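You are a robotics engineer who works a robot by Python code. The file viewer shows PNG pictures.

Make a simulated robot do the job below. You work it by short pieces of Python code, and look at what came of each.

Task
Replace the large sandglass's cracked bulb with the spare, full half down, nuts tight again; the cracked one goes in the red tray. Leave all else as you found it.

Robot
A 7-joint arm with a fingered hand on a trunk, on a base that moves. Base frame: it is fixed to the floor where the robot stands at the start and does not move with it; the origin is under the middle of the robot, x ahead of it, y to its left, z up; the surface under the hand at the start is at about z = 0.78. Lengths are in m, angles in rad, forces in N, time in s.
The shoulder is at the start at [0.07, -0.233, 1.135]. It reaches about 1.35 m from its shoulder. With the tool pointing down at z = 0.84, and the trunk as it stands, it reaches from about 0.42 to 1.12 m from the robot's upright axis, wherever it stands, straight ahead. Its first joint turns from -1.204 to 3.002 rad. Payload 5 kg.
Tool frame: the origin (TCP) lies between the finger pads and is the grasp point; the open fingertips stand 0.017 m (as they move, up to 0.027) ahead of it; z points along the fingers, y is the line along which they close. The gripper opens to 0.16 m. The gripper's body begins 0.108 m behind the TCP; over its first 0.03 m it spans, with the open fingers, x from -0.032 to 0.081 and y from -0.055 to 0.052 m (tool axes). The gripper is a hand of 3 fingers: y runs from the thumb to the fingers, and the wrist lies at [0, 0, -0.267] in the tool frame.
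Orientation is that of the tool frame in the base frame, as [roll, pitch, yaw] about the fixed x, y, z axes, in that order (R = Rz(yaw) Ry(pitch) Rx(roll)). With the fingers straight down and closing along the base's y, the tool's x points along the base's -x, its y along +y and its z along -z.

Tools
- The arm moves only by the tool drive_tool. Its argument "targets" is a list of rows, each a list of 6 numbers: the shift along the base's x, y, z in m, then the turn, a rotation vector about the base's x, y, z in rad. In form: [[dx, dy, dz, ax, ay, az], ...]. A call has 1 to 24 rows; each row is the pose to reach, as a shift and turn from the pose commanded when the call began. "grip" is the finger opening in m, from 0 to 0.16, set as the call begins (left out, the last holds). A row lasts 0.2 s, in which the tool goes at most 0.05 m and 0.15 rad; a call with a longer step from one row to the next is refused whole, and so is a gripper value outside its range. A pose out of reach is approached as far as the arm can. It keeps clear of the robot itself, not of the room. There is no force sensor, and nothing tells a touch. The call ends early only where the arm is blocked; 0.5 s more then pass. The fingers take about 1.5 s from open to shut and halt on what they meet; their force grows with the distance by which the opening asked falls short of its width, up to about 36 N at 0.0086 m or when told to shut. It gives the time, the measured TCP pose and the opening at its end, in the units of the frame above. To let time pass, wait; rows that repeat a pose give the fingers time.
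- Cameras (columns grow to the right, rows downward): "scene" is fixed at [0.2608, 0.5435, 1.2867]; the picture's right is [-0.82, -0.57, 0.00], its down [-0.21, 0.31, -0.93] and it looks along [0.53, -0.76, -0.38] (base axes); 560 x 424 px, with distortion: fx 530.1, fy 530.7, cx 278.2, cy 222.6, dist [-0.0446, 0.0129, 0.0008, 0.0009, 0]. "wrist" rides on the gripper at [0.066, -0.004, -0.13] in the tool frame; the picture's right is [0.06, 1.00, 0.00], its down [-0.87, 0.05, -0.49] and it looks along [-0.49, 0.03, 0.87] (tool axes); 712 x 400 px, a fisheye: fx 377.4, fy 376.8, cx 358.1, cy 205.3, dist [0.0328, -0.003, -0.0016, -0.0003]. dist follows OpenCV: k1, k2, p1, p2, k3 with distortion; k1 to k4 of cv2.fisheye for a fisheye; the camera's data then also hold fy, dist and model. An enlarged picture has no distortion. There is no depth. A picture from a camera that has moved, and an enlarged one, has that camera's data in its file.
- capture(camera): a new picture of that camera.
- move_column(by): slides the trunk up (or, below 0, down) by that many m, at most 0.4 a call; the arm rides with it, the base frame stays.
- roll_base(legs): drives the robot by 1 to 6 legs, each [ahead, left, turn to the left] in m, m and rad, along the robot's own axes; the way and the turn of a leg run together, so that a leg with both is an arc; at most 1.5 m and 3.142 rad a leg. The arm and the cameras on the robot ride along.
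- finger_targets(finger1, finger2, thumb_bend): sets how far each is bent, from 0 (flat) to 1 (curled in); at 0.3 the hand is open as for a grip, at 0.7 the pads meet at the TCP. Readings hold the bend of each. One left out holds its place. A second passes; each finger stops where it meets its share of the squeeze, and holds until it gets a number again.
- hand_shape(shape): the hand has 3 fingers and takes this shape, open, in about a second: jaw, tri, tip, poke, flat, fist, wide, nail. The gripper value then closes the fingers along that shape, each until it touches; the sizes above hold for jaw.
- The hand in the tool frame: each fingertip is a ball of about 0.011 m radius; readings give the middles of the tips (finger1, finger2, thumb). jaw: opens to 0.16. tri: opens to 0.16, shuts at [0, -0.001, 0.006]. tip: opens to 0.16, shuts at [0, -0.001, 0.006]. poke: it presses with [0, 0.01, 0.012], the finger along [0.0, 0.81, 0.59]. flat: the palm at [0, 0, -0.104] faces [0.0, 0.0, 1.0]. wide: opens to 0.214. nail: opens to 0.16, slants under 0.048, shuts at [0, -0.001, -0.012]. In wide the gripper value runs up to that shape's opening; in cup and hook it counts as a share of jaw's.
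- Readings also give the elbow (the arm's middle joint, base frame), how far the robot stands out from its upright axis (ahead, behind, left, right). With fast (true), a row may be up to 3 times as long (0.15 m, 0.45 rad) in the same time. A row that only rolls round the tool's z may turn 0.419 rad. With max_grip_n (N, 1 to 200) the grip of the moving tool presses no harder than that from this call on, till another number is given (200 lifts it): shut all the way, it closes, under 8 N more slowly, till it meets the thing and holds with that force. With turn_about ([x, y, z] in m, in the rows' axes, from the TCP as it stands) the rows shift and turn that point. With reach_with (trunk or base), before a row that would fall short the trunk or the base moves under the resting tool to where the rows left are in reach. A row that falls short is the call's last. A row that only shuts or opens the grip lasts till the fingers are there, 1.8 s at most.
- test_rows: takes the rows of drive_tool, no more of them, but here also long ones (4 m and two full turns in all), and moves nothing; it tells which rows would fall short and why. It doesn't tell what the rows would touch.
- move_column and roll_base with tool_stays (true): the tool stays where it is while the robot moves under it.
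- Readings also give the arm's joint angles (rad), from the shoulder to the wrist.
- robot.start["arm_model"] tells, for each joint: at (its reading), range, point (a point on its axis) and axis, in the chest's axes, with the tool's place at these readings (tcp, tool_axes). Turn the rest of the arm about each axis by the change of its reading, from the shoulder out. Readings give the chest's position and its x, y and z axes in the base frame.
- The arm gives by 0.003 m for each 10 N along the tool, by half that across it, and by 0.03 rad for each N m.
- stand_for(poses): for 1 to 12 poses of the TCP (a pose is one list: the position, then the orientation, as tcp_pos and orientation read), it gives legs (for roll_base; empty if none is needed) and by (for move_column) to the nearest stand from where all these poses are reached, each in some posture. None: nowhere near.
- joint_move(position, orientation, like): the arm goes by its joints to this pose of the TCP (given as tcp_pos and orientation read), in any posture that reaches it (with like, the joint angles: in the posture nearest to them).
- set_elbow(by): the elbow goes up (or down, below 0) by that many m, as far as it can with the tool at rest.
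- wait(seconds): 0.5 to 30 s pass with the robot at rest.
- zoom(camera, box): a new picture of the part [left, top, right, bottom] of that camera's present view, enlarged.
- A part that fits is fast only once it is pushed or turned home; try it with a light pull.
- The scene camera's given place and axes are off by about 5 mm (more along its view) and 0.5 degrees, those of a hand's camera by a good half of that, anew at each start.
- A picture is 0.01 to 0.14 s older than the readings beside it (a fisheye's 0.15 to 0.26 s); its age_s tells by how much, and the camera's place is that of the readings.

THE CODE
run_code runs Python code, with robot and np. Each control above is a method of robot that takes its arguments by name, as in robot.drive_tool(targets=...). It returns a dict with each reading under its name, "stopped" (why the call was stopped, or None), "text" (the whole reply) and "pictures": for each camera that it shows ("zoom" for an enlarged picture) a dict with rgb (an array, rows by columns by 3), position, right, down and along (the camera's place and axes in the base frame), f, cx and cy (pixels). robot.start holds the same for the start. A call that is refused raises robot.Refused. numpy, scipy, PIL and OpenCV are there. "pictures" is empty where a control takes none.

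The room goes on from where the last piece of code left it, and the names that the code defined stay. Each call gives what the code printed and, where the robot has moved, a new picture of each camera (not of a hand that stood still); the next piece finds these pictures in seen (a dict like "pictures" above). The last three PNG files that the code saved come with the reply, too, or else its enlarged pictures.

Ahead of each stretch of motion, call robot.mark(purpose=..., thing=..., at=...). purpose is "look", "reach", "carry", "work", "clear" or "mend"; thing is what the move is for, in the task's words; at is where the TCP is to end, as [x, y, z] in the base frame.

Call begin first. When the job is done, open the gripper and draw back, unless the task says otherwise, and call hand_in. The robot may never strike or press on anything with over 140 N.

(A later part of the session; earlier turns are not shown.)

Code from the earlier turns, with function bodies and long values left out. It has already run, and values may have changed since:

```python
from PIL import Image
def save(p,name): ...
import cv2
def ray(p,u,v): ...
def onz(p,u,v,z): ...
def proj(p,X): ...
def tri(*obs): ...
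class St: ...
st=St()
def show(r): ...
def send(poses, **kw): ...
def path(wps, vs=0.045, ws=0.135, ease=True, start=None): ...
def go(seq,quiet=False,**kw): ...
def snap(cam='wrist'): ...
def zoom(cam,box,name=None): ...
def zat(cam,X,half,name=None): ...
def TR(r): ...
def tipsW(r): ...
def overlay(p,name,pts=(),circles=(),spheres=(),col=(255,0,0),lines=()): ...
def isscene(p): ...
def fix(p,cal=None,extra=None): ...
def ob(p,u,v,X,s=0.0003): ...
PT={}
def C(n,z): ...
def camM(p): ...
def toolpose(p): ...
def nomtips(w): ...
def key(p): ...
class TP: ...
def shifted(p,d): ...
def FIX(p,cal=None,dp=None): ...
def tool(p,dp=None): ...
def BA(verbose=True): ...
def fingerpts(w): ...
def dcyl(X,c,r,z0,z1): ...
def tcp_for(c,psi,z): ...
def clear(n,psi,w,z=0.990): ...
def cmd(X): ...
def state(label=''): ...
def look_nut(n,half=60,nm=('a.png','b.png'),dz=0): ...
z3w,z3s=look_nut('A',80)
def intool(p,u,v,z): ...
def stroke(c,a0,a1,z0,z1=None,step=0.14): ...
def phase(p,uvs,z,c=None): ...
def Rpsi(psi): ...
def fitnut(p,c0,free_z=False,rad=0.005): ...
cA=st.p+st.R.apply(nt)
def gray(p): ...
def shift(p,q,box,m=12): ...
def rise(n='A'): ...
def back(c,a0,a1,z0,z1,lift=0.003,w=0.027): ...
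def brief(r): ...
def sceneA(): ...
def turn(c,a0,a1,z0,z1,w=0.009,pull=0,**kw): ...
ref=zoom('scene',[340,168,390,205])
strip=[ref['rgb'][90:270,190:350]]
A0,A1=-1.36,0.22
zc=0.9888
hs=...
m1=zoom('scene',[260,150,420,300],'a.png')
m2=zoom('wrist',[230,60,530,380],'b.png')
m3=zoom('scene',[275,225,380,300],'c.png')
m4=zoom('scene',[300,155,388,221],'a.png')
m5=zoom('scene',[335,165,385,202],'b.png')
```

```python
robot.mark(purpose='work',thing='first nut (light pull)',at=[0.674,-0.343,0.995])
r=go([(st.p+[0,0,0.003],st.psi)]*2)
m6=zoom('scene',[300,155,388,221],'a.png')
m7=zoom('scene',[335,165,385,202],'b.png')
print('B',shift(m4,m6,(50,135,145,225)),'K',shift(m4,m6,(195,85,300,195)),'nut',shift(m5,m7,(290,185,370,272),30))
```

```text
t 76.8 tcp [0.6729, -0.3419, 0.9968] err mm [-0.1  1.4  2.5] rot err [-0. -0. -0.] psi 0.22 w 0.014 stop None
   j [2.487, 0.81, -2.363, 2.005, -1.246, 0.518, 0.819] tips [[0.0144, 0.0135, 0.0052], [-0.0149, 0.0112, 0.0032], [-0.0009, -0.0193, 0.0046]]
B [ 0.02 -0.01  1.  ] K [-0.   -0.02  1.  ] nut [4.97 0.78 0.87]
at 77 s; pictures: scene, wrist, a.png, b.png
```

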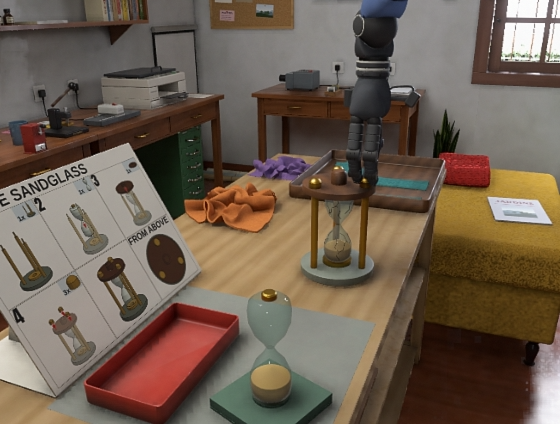

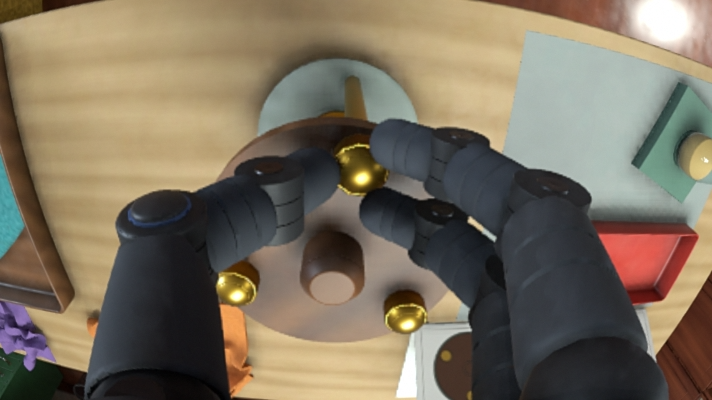

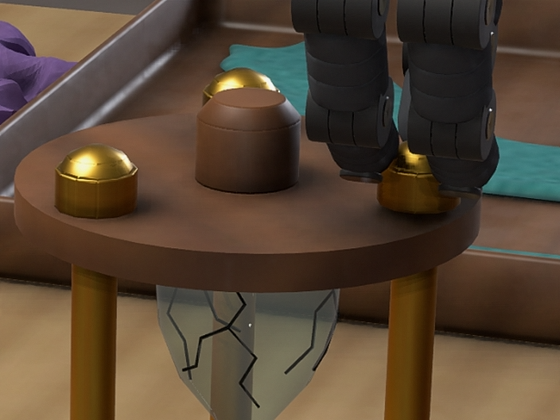

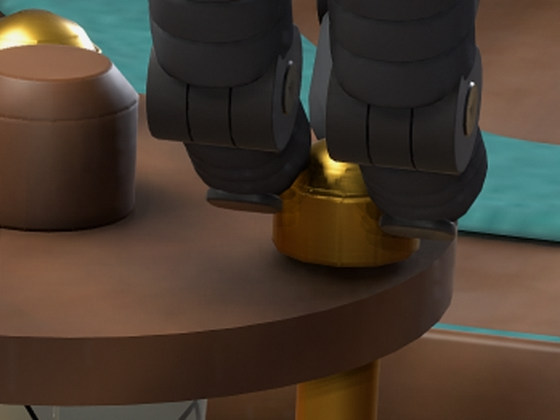

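```python
PT['A']=np.array([0.6724,-0.3413,0.9853]);PT['B']=np.array([0.7528,-0.2864,0.9836]);PT['C']=np.array([0.7556,-0.3831,0.9836]);Kc=(PT['A']+PT['B']+PT['C'])/3
robot.mark(purpose='mend',thing='first nut (grip anew)',at=[0.672,-0.343,0.992])
cA=np.array([0.6735,-0.3425,0])
seq=[(st.p.copy(),0.22)]+stroke(cA,0.22,-0.15,0.9943,0.9905); seq.append(seq[-1])
r=go(seq,grip=0.029)
V=state()
zw_=zat('wrist',PT['A'],70,'a.png'); print(fitnut(zw_,PT['A'],rad=0.004),fitnut(zw_,PT['A'],True,rad=0.004))
m8=zoom('scene',[335,165,385,202],'b.png'); m9=zoom('scene',[300,155,388,221])
print('B',shift(m4,m9,(50,135,145,225)),'K',shift(m4,m9,(195,85,300,195)))
circ=[(C('A',z),0.0125) for z in (0.972,0.974)]+[(C('B',0.972),0.0125)]
overlay(FIX(m9),'c.png',circles=circ)
```

```text
t 78.9 tcp [0.673, -0.3419, 0.9907] err mm [-0.2  2.7  0.2] rot err [ 0.001  0.003 -0.005] psi -0.15 w 0.0286 stop None
   j [2.466, 0.826, -2.335, 2.011, -1.262, 0.499, 1.194] tips [[0.0153, 0.0253, 0.0054], [-0.0144, 0.0251, 0.0059], [0.0004, -0.0259, 0.005]]
 pose [ 0.6725 -0.3412  0.9926] err mm [-0.6  3.4  2.1] rot [ 0.0023  0.0038 -0.002 ]
{'c': array([ 0.6731, -0.3395,  0.9853]), 'ph': 19.5, 'score': 0.55, 't': array([-0.0003,  0.0015,  0.0074])} {'c': array([ 0.6741, -0.3396,  0.9827]), 'ph': 19.8, 'score': 0.65, 't': array([-0.0014,  0.0015,  0.0099])}
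B [ 0.01 -0.01  1.  ] K [-0.35 -0.07  0.71]
at 79 s; pictures: scene, wrist, a.png, b.png, c.png
```

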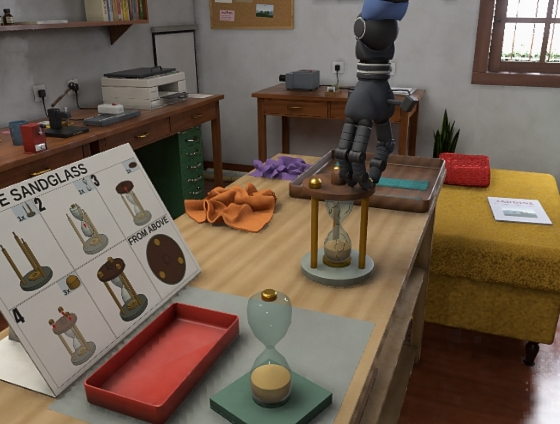

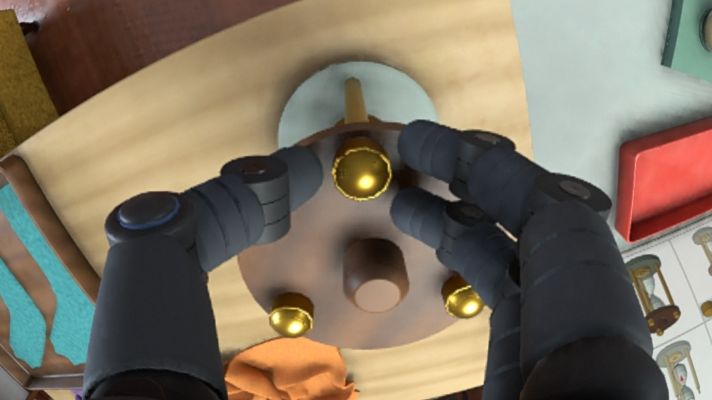

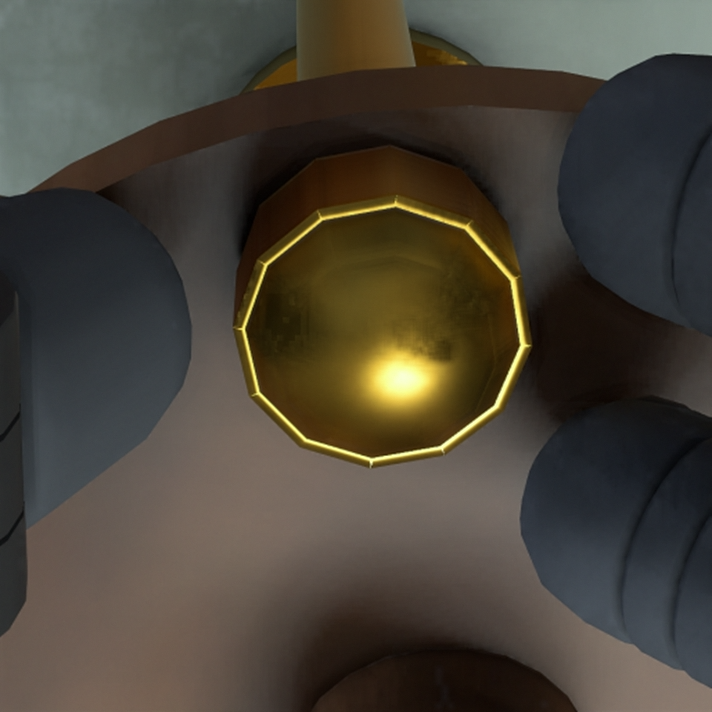

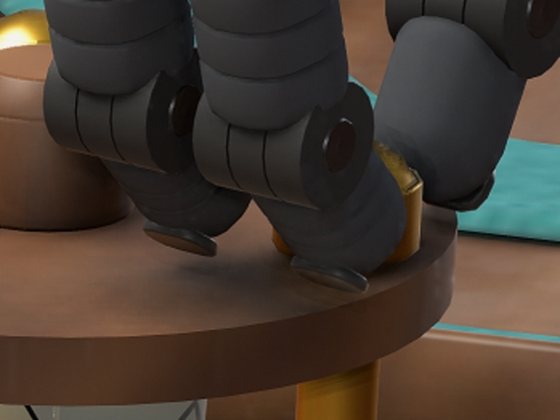

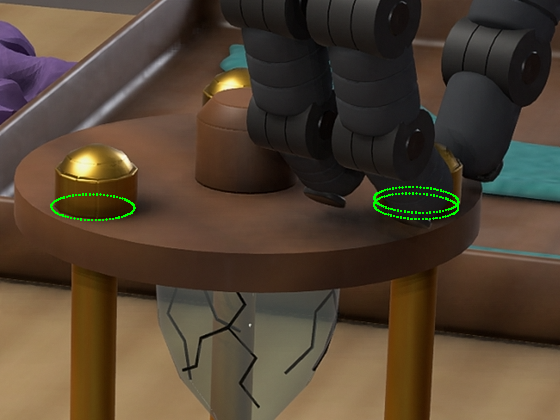

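```python
f=fitnut(zw_,PT['A'],rad=0.004); cn=st.p+st.R.apply(f['t']); cA[:2]=cn[:2]; print(cA)
def frame_moved():
    q=zoom('scene',[285,215,395,298]); return shift(FB,q,(90,150,470,380),25)
FB=zoom('scene',[285,215,395,298],'c.png')
robot.mark(purpose='work',thing='first nut (unscrew)',at=[0.672,-0.342,0.991])
zc=0.9898
s=(tcp_for(cA,-0.15,zc),-0.15); seq=[s,s]+stroke(cA,-0.15,0.25,zc); seq.append(seq[-1])
brief(go(seq,quiet=True,grip=0.011))
print('frame',frame_moved())
zw_=zat('wrist',PT['A'],70,'a.png'); print(fitnut(zw_,PT['A'],rad=0.004))
m10=zoom('scene',[335,165,385,202],'b.png')
```

```text
[ 0.6738 -0.343   0.    ]
  t 81.2 err [-0.9  0.4  2.4] w 0.0158 tips y [0.0157, 0.0157, -0.018] z [0.0052, 0.005, 0.0042] 
frame [0.16 0.08 1.  ]
{'c': array([ 0.6724, -0.3415,  0.9853]), 'ph': 10.2, 'score': 0.29, 't': array([-0.0001,  0.0027,  0.007 ])}
at 81 s; pictures: scene, wrist, c.png, a.png, b.png
```

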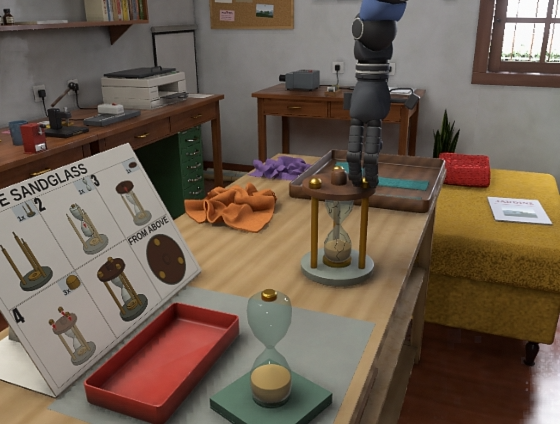

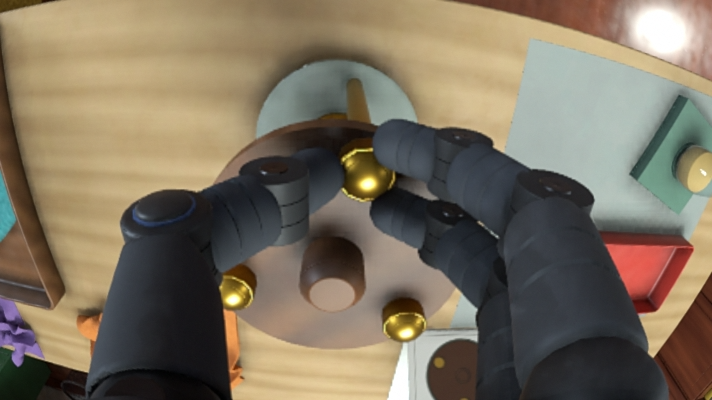

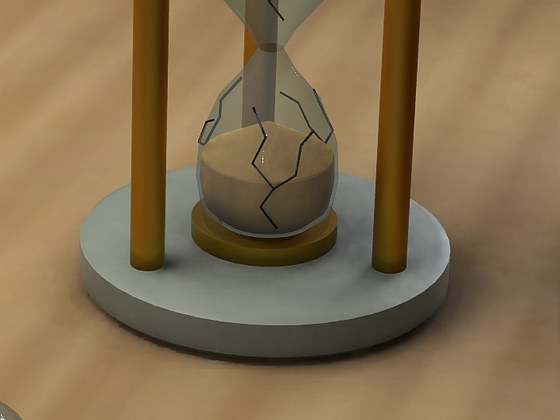

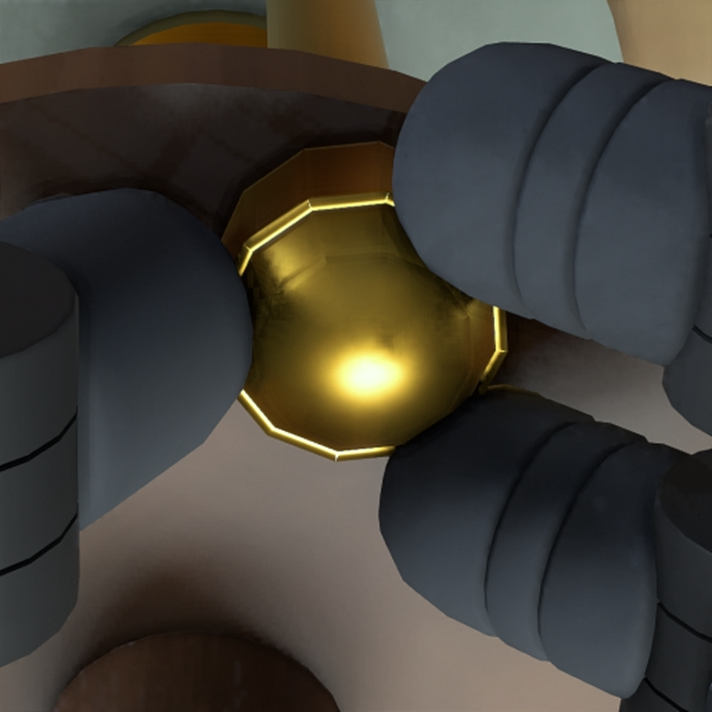

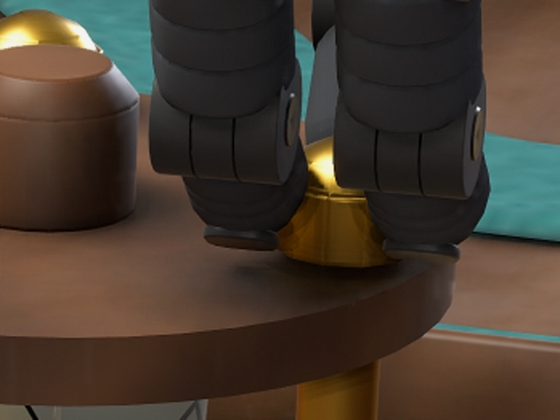

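```python
def fingerpts(w):
    N=nomtips(w); out=[]
    af=np.radians(44+(0.04-w)*300); at=np.radians(22+(0.04-w)*520)
    for i,t in enumerate(N):
        a=af if i<2 else at; s=1 if i<2 else -1
        J=t+0.026*np.array([0,s*np.sin(a),-np.cos(a)])
        for f in np.linspace(0,1,8): out.append((t+(J-t)*f,0.011))
        hw,rr=(0.012,0.012) if i<2 else (0.013,0.013)
        for ph in np.linspace(0,2*np.pi,24,endpoint=False):
            for x in np.linspace(-hw,hw,7): out.append((J+[x,rr*np.cos(ph),rr*np.sin(ph)],0))
        for e in (-0.005,0,0.005): out.append((t+np.array([0,s*np.cos(a),np.sin(a)])*0.011+e*np.array([0,-s*np.sin(a),np.cos(a)]),0.0015))
    return np.array([o[0] for o in out]),np.array([o[1] for o in out])
th=np.linspace(0,1,8)
def dknob(X):
    r=np.linalg.norm(X[:,:2]-Kc[:2],axis=1); z=X[:,2]
    prof=np.array([[0.016,0.972],[0.016,0.9905],[0.011,0.998],[0,0.998]])
    Q=np.concatenate([np.linspace(prof[i],prof[i+1],30) for i in range(3)])
    d=np.hypot(r[:,None]-Q[:,0],z[:,None]-Q[:,1]).min(1)
    ins=(z<0.998)&(r<np.interp(z,[0.9905,0.998],[0.016,0.011]))
    return np.where(ins,-d,d)
for w in (0,0.004,0.008):
    N=nomtips(w); y0=(0.015**2+N[0,1]**2-N[2,1]**2)/(2*(N[0,1]-N[2,1])); Rr=y0-N[2,1]
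    hz=np.sqrt(0.0225**2-Rr**2)-0.0043
    for h in (0,0.001,0.002):
        z=0.9835+h+hz+0.0055; X,rr=fingerpts(w); cl=[]
        for psi in np.arange(0,6.28,0.05):
            Xw=np.r_[PT['A'][:2]-Rpsi(psi).apply([0,y0,0.005])[:2],z]+Rpsi(psi).apply(X); cl.append((dknob(Xw)-rr).min())
        print('w',w,'y0',round(y0,4),'R',round(Rr,4),'h',h,'tcp z',round(z,4),'min clear mm',round(min(cl)*1000,1))
```

```text
w 0 y0 0.0044 R 0.0164 h 0 tcp z 1.0001 min clear mm 1.4
w 0 y0 0.0044 R 0.0164 h 0.001 tcp z 1.0011 min clear mm 2.4
w 0 y0 0.0044 R 0.0164 h 0.002 tcp z 1.0021 min clear mm 3.2
w 0.004 y0 0.0037 R 0.0177 h 0 tcp z 0.9986 min clear mm 0.1
w 0.004 y0 0.0037 R 0.0177 h 0.001 tcp z 0.9996 min clear mm 0.6
w 0.004 y0 0.0037 R 0.0177 h 0.002 tcp z 1.0006 min clear mm 1.3
w 0.008 y0 0.0031 R 0.0191 h 0 tcp z 0.9965 min clear mm -2.3
w 0.008 y0 0.0031 R 0.0191 h 0.001 tcp z 0.9975 min clear mm -1.5
w 0.008 y0 0.0031 R 0.0191 h 0.002 tcp z 0.9985 min clear mm -0.5
at 81 s; pictures: none, as the robot has not moved
```

```python
robot.mark(purpose='work',thing='first nut (unscrew)',at=[0.672,-0.342,1.002])
brief(go(stroke(cA,0.25,1.08,zc,zc+0.0002),quiet=True))
print('frame',frame_moved())
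OFFD=np.array([0,0.0044,0.005])
def tcpd(c,psi,z): return np.r_[(np.array(c)[:2]-Rpsi(psi).apply(OFFD)[:2]),z]
def orbit(c,a0,a1,z0,z1=None,step=0.4):
    z1=z0 if z1 is None else z1
    n=int(np.ceil(abs(a1-a0)/step-1e-6)); return [(tcpd(c,a0+(a1-a0)*i/n,z0+(z1-z0)*i/n),a0+(a1-a0)*i/n) for i in range(1,n+1)]
brief(go([(st.p.copy(),1.08),(tcpd(cA,1.0,1.008),1.0)],quiet=True,grip=0.026))
seq=orbit(cA,1.0,-1.7,1.009,1.008)+[(tcpd(cA,-1.75,1.006),-1.75)]*2
r=go(seq,grip=0.0,fast=True)
print('frame',frame_moved())
zw_=zat('wrist',PT['A'],70,'a.png'); print(fitnut(zw_,PT['A'],rad=0.004))
m11=zoom('scene',[335,165,385,202],'b.png')
```

```text
t 82.9 err [0.1 1.9 2.8] w 0.0158 tips y [0.0152, 0.0157, -0.0164] z [0.0052, 0.005, 0.0044] 
frame [0.15 0.08 1.  ]
  t 84.5 err [-0.1  1.6 -0.3] w 0.0259 tips y [0.0226, 0.0237, -0.0251] z [0.0063, 0.0059, 0.0053] 
t 86.6 tcp [0.6677, -0.3413, 1.0089] err mm [-1.6  0.9  2.9] rot err [ 0.003  0.002 -0.001] psi -1.75 w 0.0002 stop None
   j [2.424, 0.852, -2.218, 2.021, -1.37, 0.463, 2.791] tips [[0.0153, 0.0042, 0.0046], [-0.0154, 0.0037, 0.0039], [0.0, -0.0025, 0.0016]]
frame [0.15 0.08 1.  ]
{'c': array([ 0.6768, -0.3461,  0.9853]), 'ph': 21.5, 'score': 0.03, 't': array([-0.0038,  0.0094,  0.0231])}
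at 87 s; pictures: scene, wrist, a.png, b.png
```

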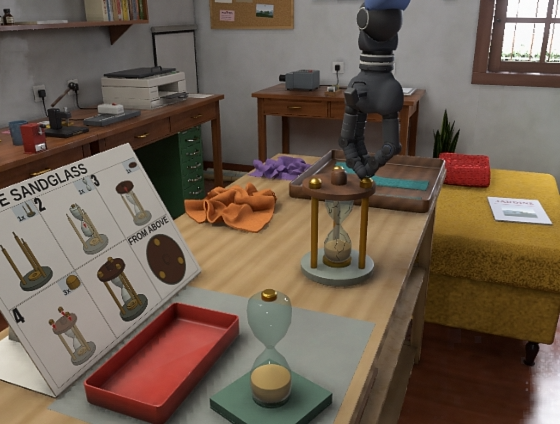

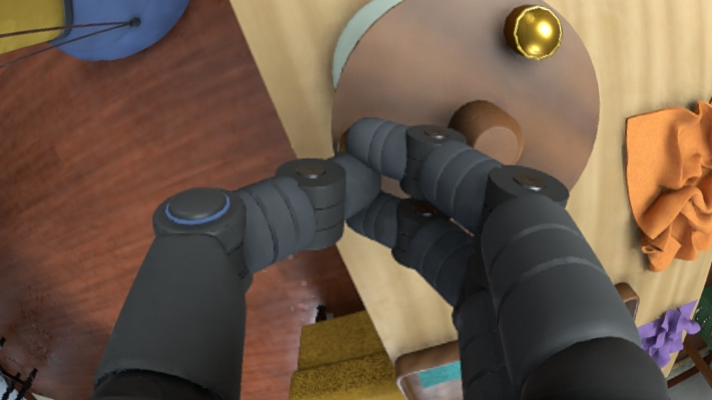

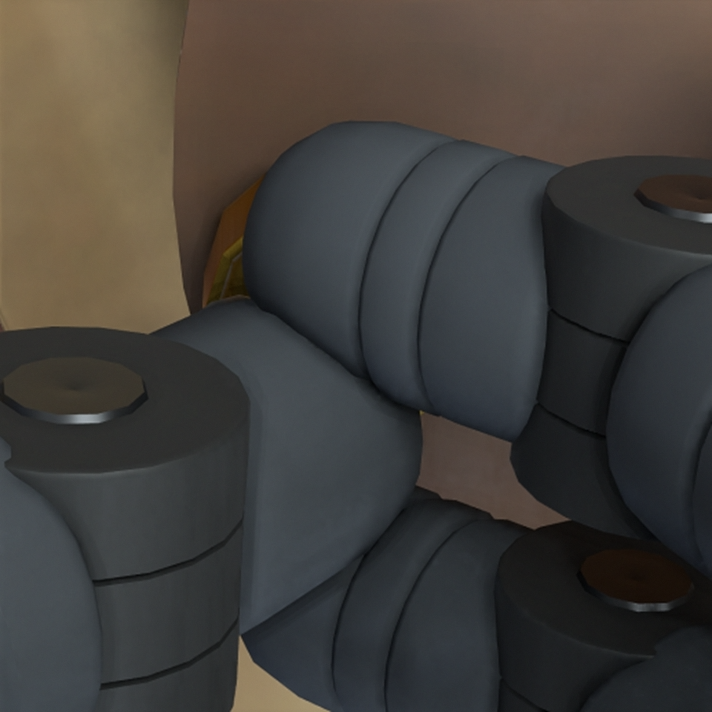

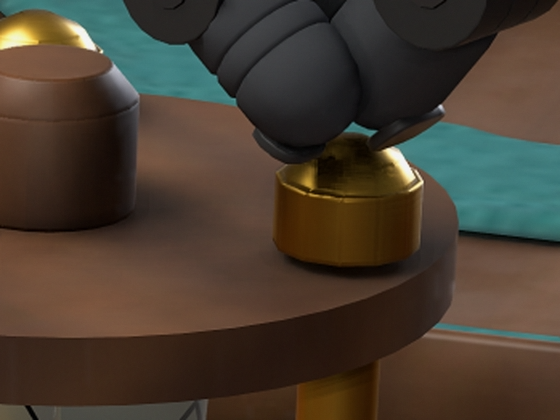

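```python
zb=zat('wrist',PT['B'],60); fB=fitnut(zb,PT['B'],rad=0.005); print(fB)
P,R=tool(zb); tA=R.inv().apply(fB['c']+PT['A']-PT['B']-P); print('A in tool',tA); cn=st.p+st.R.apply(tA); print(cn,cA)
cA[:2]=0.5*(cA[:2]+cn[:2])
zd=0.9975
s=(tcpd(cA,-1.75,zd),-1.75)
r=go([(tcpd(cA,-1.75,1.004),-1.75),(tcpd(cA,-1.75,1.000),-1.75),s,s],grip=0.003)
print('frame',frame_moved())
zw_=zat('wrist',PT['A'],70,'a.png'); print(fitnut(zw_,PT['A'],rad=0.004))
m12=zoom('scene',[335,165,385,202],'b.png')
```

```text
{'c': array([ 0.7527, -0.2895,  0.9836]), 'ph': 1.3, 'score': 0.56, 't': array([0.0653, 0.0741, 0.0267])}
A in tool [-0.0029  0.0047  0.023 ]
[ 0.6741 -0.346   0.9831] [ 0.6738 -0.343   0.    ]
t 87.6 tcp [0.6681, -0.3426, 1.0068] err mm [-1.4  1.1  9.3] rot err [0.006 0.002 0.004] psi -1.75 w 0.0002 stop None
   j [2.417, 0.855, -2.218, 2.021, -1.368, 0.457, 2.786] tips [[0.0153, 0.0042, 0.0046], [-0.0154, 0.0037, 0.0039], [0.0, -0.0025, 0.0016]]
frame [0.15 0.09 1.  ]
{'c': array([ 0.6732, -0.3369,  0.9853]), 'ph': 19.5, 'score': 0.03, 't': array([0.0059, 0.0031, 0.0202])}
at 88 s; pictures: scene, wrist, a.png, b.png
```

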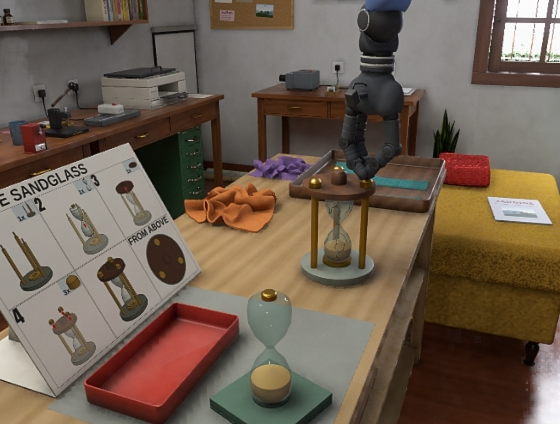

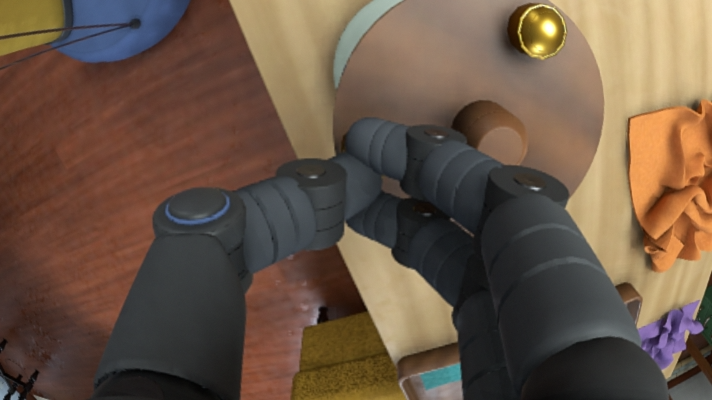

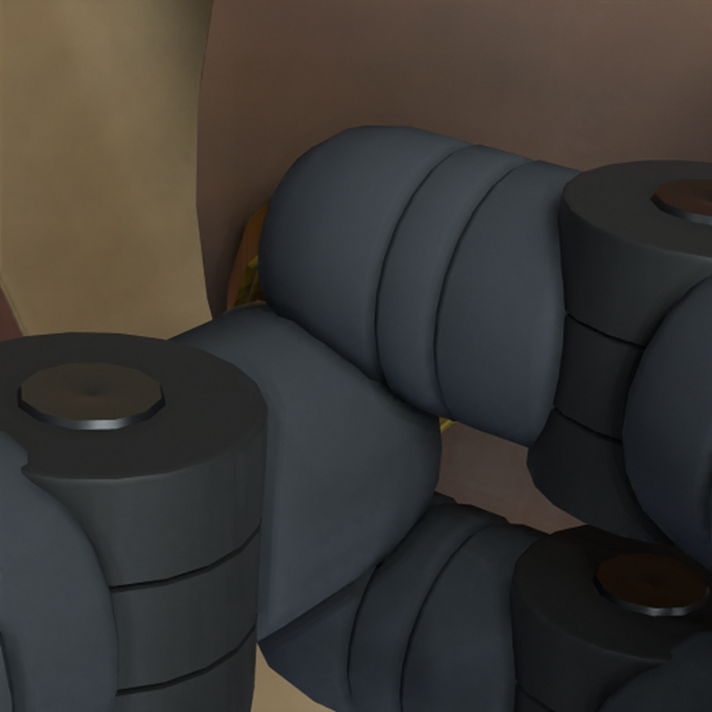

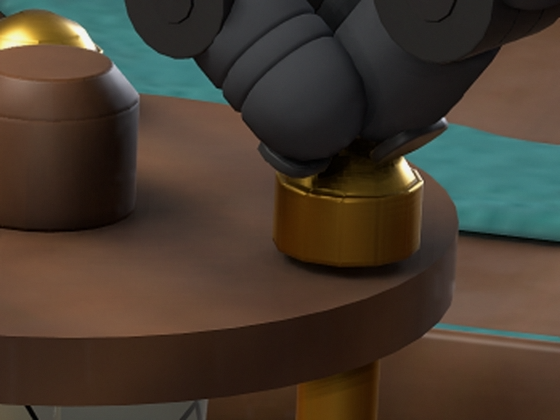

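```python
robot.mark(purpose='mend',thing='first nut (ease off, open the fingers)',at=[0.672,-0.342,1.007])
s=(tcpd(cA,-1.75,1.005),-1.75)
r=go([s,s,s],grip=0.006)
print('frame',frame_moved())
zw_=zat('wrist',PT['A'],70,'a.png'); print(fitnut(zw_,PT['A'],rad=0.004))
m12=zoom('scene',[335,165,385,202],'b.png')
```

```text
t 88.5 tcp [0.6683, -0.3415, 1.0069] err mm [-1.2  2.2  1.9] rot err [0.004 0.003 0.004] psi -1.75 w 0.005 stop None
   j [2.419, 0.855, -2.215, 2.021, -1.374, 0.459, 2.787] tips [[0.0154, 0.0121, 0.0055], [-0.0149, 0.0132, 0.0061], [0.0006, -0.0148, 0.0055]]
frame [0.14 0.09 1.  ]
{'c': array([ 0.6728, -0.3398,  0.9853]), 'ph': 20.1, 'score': 0.2, 't': array([0.0014, 0.0024, 0.0209])}
at 88 s; pictures: scene, wrist, a.png, b.png
```

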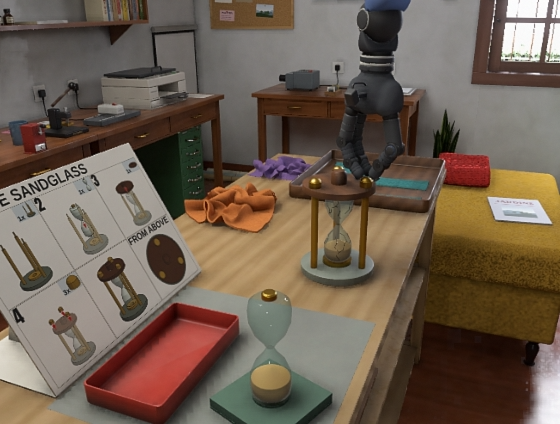

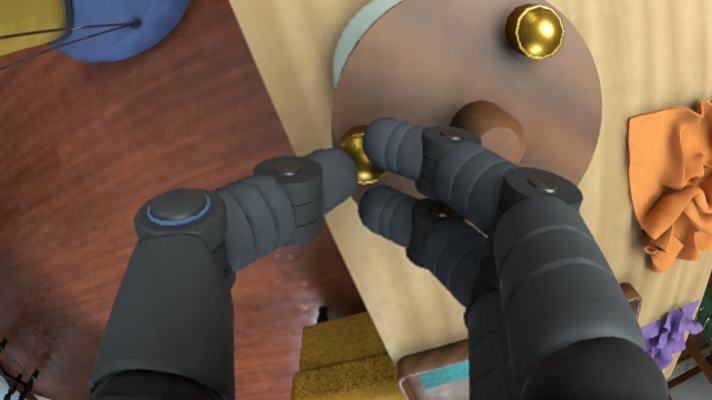

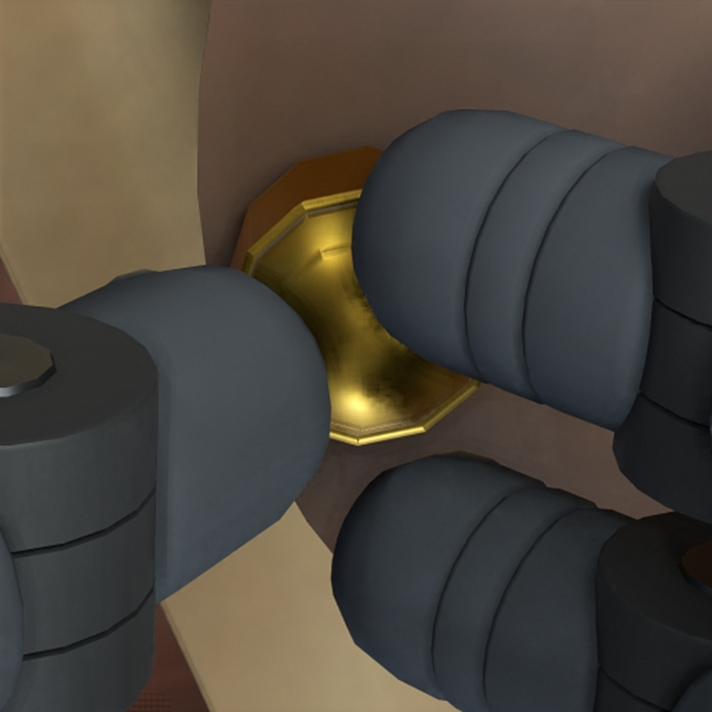

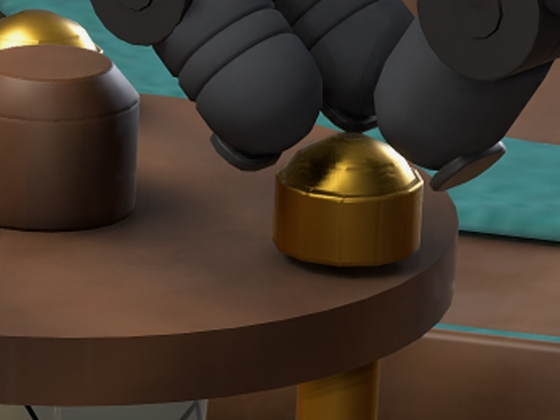

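```python
azK=np.arctan2(*(Kc-PT['A'])[:2][::-1]); print(np.degrees(azK))
for w in (0.005,0.008,0.011):
    N=nomtips(w); y0=(0.015**2+N[0,1]**2-N[2,1]**2)/(2*(N[0,1]-N[2,1])); Rr=y0-N[2,1]
    hz=np.sqrt(0.0225**2-Rr**2)-0.0043
    for h in (0.0002,0.001,0.002):
        z=0.9835+h+hz+0.0055; X,rr=fingerpts(w); cl=[]
        B=[0,-15,-30,-40,-50,-60,-150,-165,-180]
        for b in B:
            psi=azK-np.pi/2-np.radians(b)
            Xw=np.r_[PT['A'][:2]-Rpsi(psi).apply([0,y0,0.005])[:2],z]+Rpsi(psi).apply(X); cl.append((dknob(Xw)-rr).min())
        print('w',w,'y0',round(y0,4),'hz',round(hz,4),'h',h,'z',round(z,4),dict(zip(B,np.round(np.array(cl)*1000,1).tolist())))
```

```text
4.578097134208129
w 0.005 y0 0.0035 hz 0.0092 h 0.0002 z 0.9984 {0: 5.1, -15: 3.3, -30: 0.3, -40: -0.3, -50: 2.7, -60: 7.2, -150: 5.3, -165: 2.9, -180: 3.6}
w 0.005 y0 0.0035 hz 0.0092 h 0.001 z 0.9992 {0: 5.5, -15: 3.9, -30: 1.1, -40: 0.1, -50: 3.2, -60: 7.6, -150: 5.8, -165: 3.7, -180: 4.2}
w 0.005 y0 0.0035 hz 0.0092 h 0.002 z 1.0002 {0: 6.1, -15: 4.7, -30: 2.1, -40: 0.9, -50: 3.7, -60: 8.2, -150: 6.5, -165: 4.7, -180: 5.1}
w 0.008 y0 0.0031 hz 0.0075 h 0.0002 z 0.9967 {0: 3.0, -15: 1.3, -30: -1.0, -40: -1.9, -50: 1.9, -60: 6.6, -150: 4.5, -165: 1.6, -180: 2.3}
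w 0.008 y0 0.0031 hz 0.0075 h 0.001 z 0.9975 {0: 3.5, -15: 2.0, -30: -0.3, -40: -1.4, -50: 2.3, -60: 7.0, -150: 4.9, -165: 2.4, -180: 2.9}
w 0.008 y0 0.0031 hz 0.0075 h 0.002 z 0.9985 {0: 4.1, -15: 2.9, -30: 0.2, -40: -0.4, -50: 2.9, -60: 7.6, -150: 5.5, -165: 3.4, -180: 3.8}
w 0.011 y0 0.0028 hz 0.0054 h 0.0002 z 0.9946 {0: 0.8, -15: -0.8, -30: -3.1, -40: -3.6, -50: 0.8, -60: 5.8, -150: 3.3, -165: -0.1, -180: 0.7}
w 0.011 y0 0.0028 hz 0.0054 h 0.001 z 0.9954 {0: 1.2, -15: 0.0, -30: -2.6, -40: -3.2, -50: 1.2, -60: 6.2, -150: 3.8, -165: 0.7, -180: 1.2}
w 0.011 y0 0.0028 hz 0.0054 h 0.002 z 0.9964 {0: 1.8, -15: 0.9, -30: -2.1, -40: -2.2, -50: 1.8, -60: 6.8, -150: 4.3, -165: 1.7, -180: 1.9}
at 88 s; pictures: none, as the robot has not moved
```

```python
OFFD=np.array([0,0.003,0.005])
f=fitnut(zw_,PT['A'],rad=0.004); cn=st.p+st.R.apply(f['t']); cA[:2]=0.6*cn[:2]+0.4*cA[:2]; print(cA)
mref=m12
robot.mark(purpose='work',thing='first nut (spin it loose)',at=[0.672,-0.342,0.999])
zd=0.9968
seq=orbit(cA,-1.75,-0.6,1.005,1.003)+[(tcpd(cA,-0.53,0.999),-0.53),(tcpd(cA,-0.53,zd),-0.53)]+orbit(cA,-0.53,0.9,zd,step=0.29)
brief(go(seq,quiet=True,fast=True)); fm=frame_moved(); print('frame',fm)
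zw_=zat('wrist',PT['A'],70,'a.png'); print(fitnut(zw_,PT['A'],rad=0.004))
m13=zoom('scene',[335,165,385,202],'b.png')
```

```text
[ 0.6732 -0.3435  0.    ]
  t 90.9 err [-0.9  1.5  1.5] w 0.0063 tips y [0.014, 0.0132, -0.0165] z [0.0059, 0.0061, 0.0051] 
frame [0.14 0.08 1.  ]
{'c': array([ 0.6722, -0.342 ,  0.9853]), 'ph': 3.8, 'score': 0.22, 't': array([0.0001, 0.0033, 0.0135])}
at 91 s; pictures: scene, wrist, a.png, b.png
```

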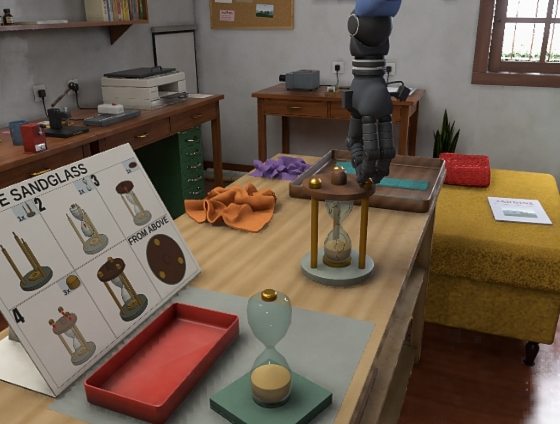

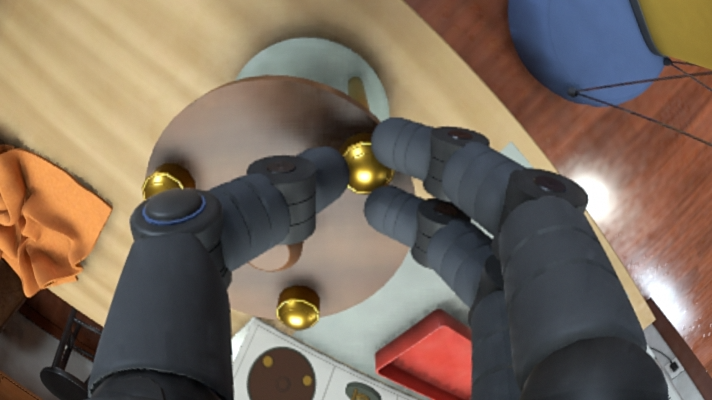

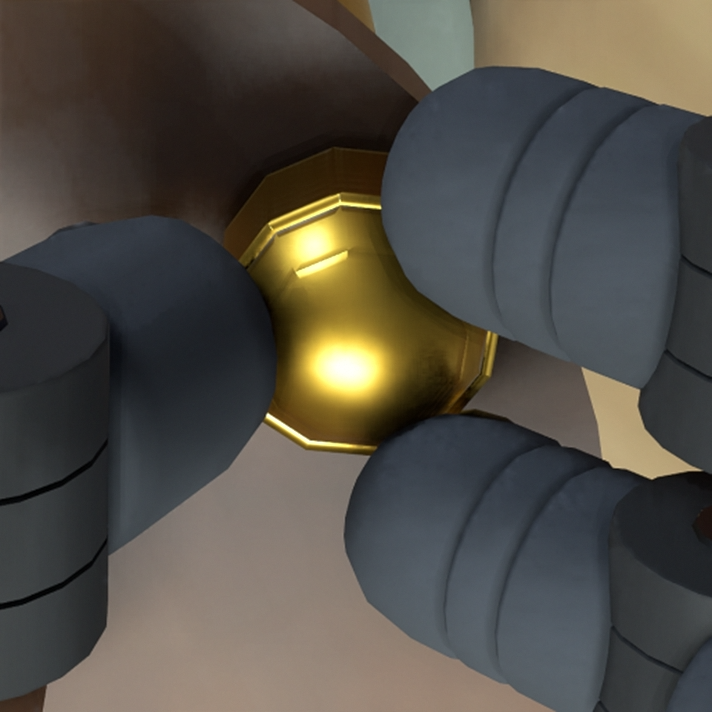

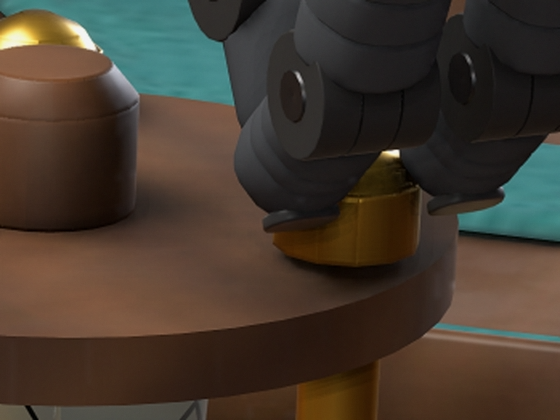

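```python
brief(go(orbit(cA,0.9,3.8,zd,step=0.3),quiet=True,fast=True)); fm=frame_moved(); print('frame',fm)
if np.hypot(fm[0]-0.14,fm[1]-0.08)<2:
    brief(go([(tcpd(cA,3.75,1.005),3.75)]+orbit(cA,3.75,2.4,1.006),quiet=True,fast=True))
    m14=zoom('scene',[335,165,385,202],'b.png')
    print('dome',shift(mref,m14,(300,135,395,185),25),'side',shift(mref,m14,(270,200,425,275),25))
```

```text
t 93.4 err [-1.6  2.4  3.5] w 0.0049 tips y [0.0134, 0.0141, -0.0142] z [0.0057, 0.0072, 0.0054] 
frame [0.14 0.08 1.  ]
  t 95.0 err [-0.9  1.5  1.8] w 0.0055 tips y [0.0139, 0.0125, -0.0142] z [0.0057, 0.0069, 0.0054] 
dome [ 1.38 -2.38  0.94] side [ 1.2  -2.27  0.94]
at 95 s; pictures: scene, wrist, b.png
```

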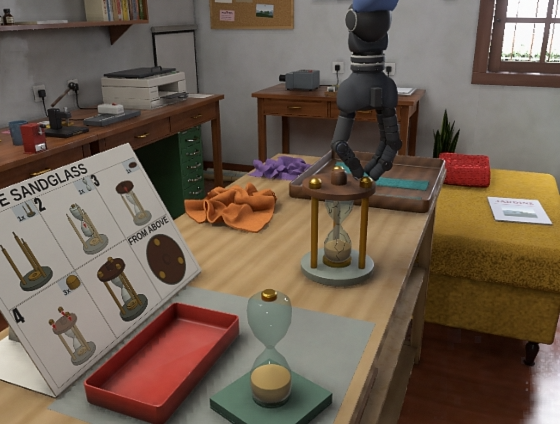

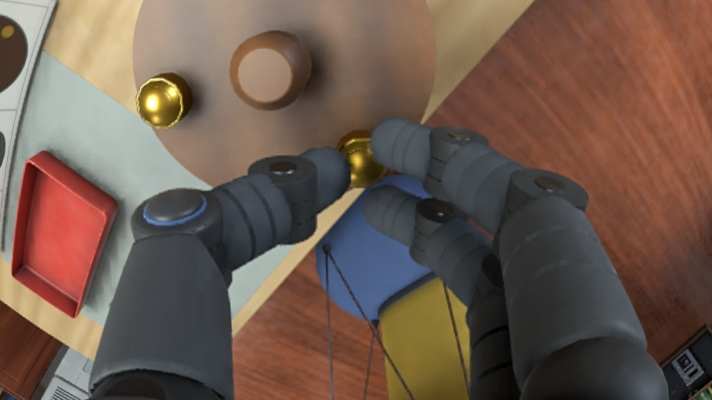

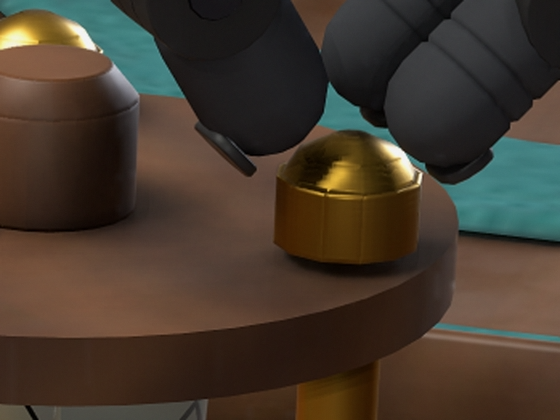

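```python
def spin(c,a0,a1,zd,up=0.008,backto=None,step=0.33):
    # from lifted anywhere: wind to a0, press, turn to a1, lift
    sg=np.sign(a1-a0)
    seq=(orbit(c,st.psi,a0+0.05*sg,zd+up,zd+up-0.002) if abs(st.psi-a0)>0.1 else [])+[(tcpd(c,a0,zd+0.001),a0)]+orbit(c,a0,a1,zd,step=step)
    r=go(seq,quiet=True,fast=True); brief(r); return r
FM0=frame_moved()
def guard(tol=2.5):
    fm=frame_moved(); ok=np.hypot(*(fm[:2]-FM0[:2]))<tol and fm[2]>0.97
    print('frame',fm,'' if ok else 'MOVED'); return ok
zd=0.9965
spin(cA,-0.53,3.8,zd)
if guard():
    brief(go([(tcpd(cA,3.75,1.005),3.75)]+orbit(cA,3.75,2.4,1.006),quiet=True,fast=True))
    m15=zoom('scene',[335,165,385,202],'b.png')
    print('dome',shift(mref,m15,(300,135,395,185),25),'side',shift(mref,m15,(270,200,425,275),25))
```

```text
t 100.1 err [-1.2  2.3  3.5] w 0.0054 tips y [0.0133, 0.0118, -0.0142] z [0.006, 0.006, 0.0054] 
frame [0.13 0.08 1.  ] 
  t 101.4 err [-2.4  1.8  1.5] w 0.0062 tips y [0.0139, 0.0132, -0.0142] z [0.0063, 0.0063, 0.0054] 
dome [ 2.57 -5.51  0.92] side [ 0.56 -5.86  0.95]
at 101 s; pictures: scene, wrist, b.png
```

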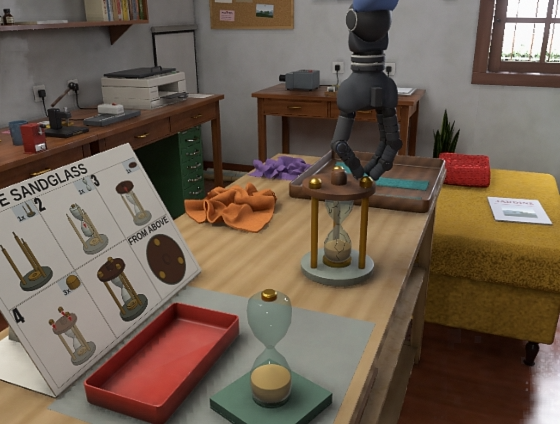

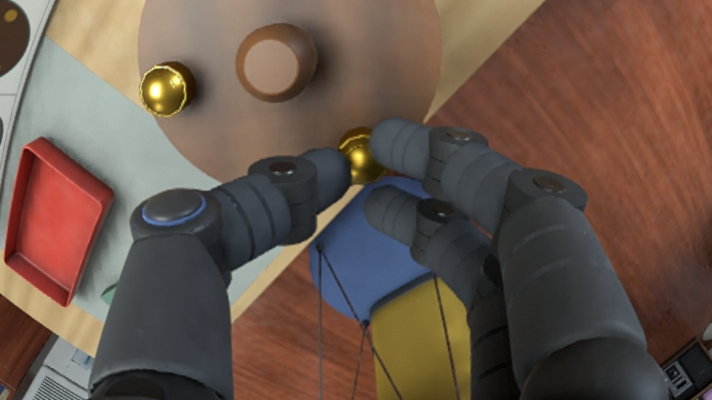

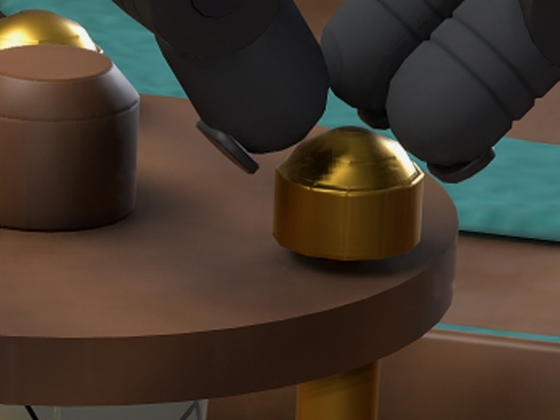

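```python
def wind(c,a0,zd,up=0.008):
    sg=np.sign(a0-st.psi); seq=[]
    if st.p[2]<zd+up-0.003: seq=[(tcpd(c,st.psi+0.05*sg,zd+up),st.psi+0.05*sg)]
    a=seq[-1][1] if seq else st.psi
    return go(seq+orbit(c,a,a0,zd+up,zd+up-0.001),quiet=True,fast=True)
zd=0.9972
wind(cA,-0.5,zd); prev=zoom('scene',[335,165,385,202],'a.png'); print(shift(mref,prev,(270,215,425,275),25))
for k in range(3):
    spin(cA,-0.53,3.8,zd)
    if not guard(): break
    wind(cA,-0.5,zd+0.0006)
    if not guard(): break
    q=zoom('scene',[335,165,385,202],'b.png'); s=shift(prev,q,(270,215,425,272),15); print('rise px',s); prev=q
    if s[1]>-2 : print('stalled'); break
    zd+=-s[1]/5500
```

```text
[ 0.39 -5.58  0.95]
  t 106.9 err [-1.1  0.9  2.9] w 0.0072 tips y [0.0129, 0.0126, -0.0151] z [0.0064, 0.0067, 0.0042] 
frame [0.13 0.08 1.  ] 
frame [0.12 0.08 1.  ] 
rise px [ 1.29 -3.29  0.95]
  t 113.3 err [-1.8  2.4  2. ] w 0.0072 tips y [0.0126, 0.0143, -0.0148] z [0.0052, 0.0061, 0.0058] 
frame [0.17 0.1  1.  ] 
frame [0.17 0.1  1.  ] 
rise px [ 0.94 -0.26  0.9 ]
stalled
at 116 s; pictures: scene, wrist, a.png, b.png
```

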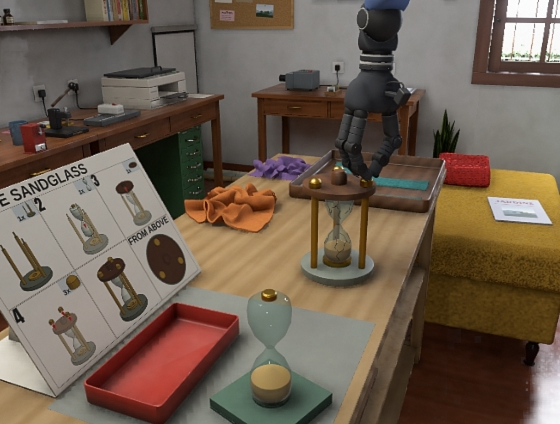

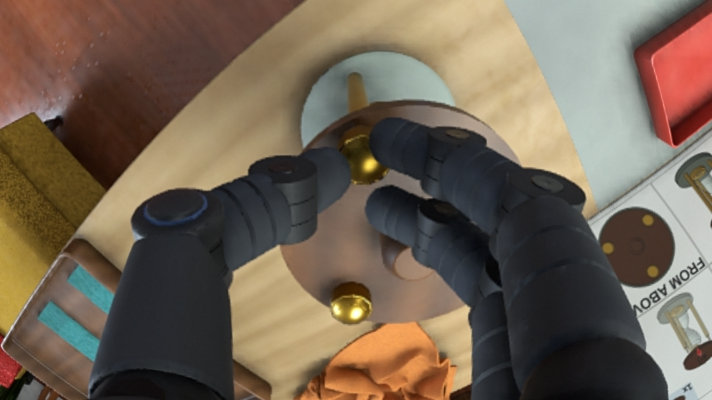

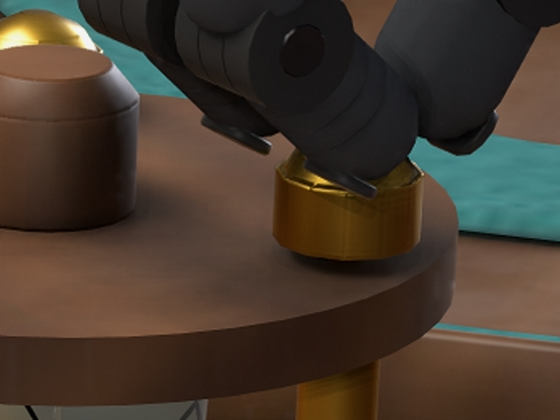

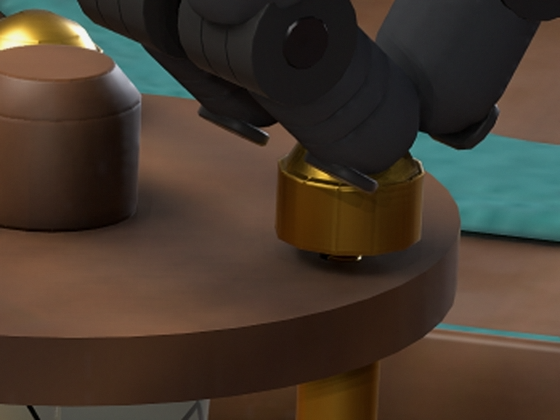

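```python
PT['A'][2]=0.9871
robot.mark(purpose='reach',thing='first nut',at=[0.672,-0.342,0.992])
zc=0.9905
seq=[(tcp_for(cA,-0.42,1.003),-0.42),(tcp_for(cA,-0.3,0.997),-0.3),(tcp_for(cA,-0.2,0.992),-0.2)]+[(tcp_for(cA,-0.15,zc),-0.15)]*2
brief(go(seq,quiet=True,grip=0.029))
zw_=zat('wrist',PT['A'],70,'a.png'); f=fitnut(zw_,PT['A'],rad=0.004); print(f)
cn=st.p+st.R.apply(f['t']); print(cn,cA); cA[:2]=0.7*cn[:2]+0.3*cA[:2]
s=(tcp_for(cA,-0.15,zc),-0.15)
brief(go([s,s,s],quiet=True,grip=0.011))
robot.mark(purpose='carry',thing='first nut',at=[0.672,-0.342,0.997])
brief(go([(s[0]+[0,0,d],-0.15) for d in (0.002,0.004,0.006,0.006)],quiet=True))
guard()
zw_=zat('wrist',PT['A'],70,'b.png'); q=zoom('scene',[335,165,385,202],'c.png')
```

```text
t 117.4 err [-0.7  1.6  0.6] w 0.0279 tips y [0.0245, 0.0256, -0.026] z [0.0071, 0.007, 0.0049] 
{'c': array([ 0.6711, -0.3414,  0.9871]), 'ph': 18.3, 'score': 0.5, 't': array([0.0012, 0.0021, 0.005 ])}
[ 0.672  -0.3432  0.9856] [ 0.6732 -0.3435  0.    ]
  t 119.1 err [-0.1  1.4  0.8] w 0.0152 tips y [0.0153, 0.0158, -0.0165] z [0.0058, 0.0059, 0.0047] 
  t 120.4 err [-1.5  0.8  1.4] w 0.0144 tips y [0.0153, 0.0158, -0.0165] z [0.0058, 0.0059, 0.0047] 
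frame [0.17 0.1  1.  ]
at 120 s; pictures: scene, wrist, a.png, b.png, c.png
```

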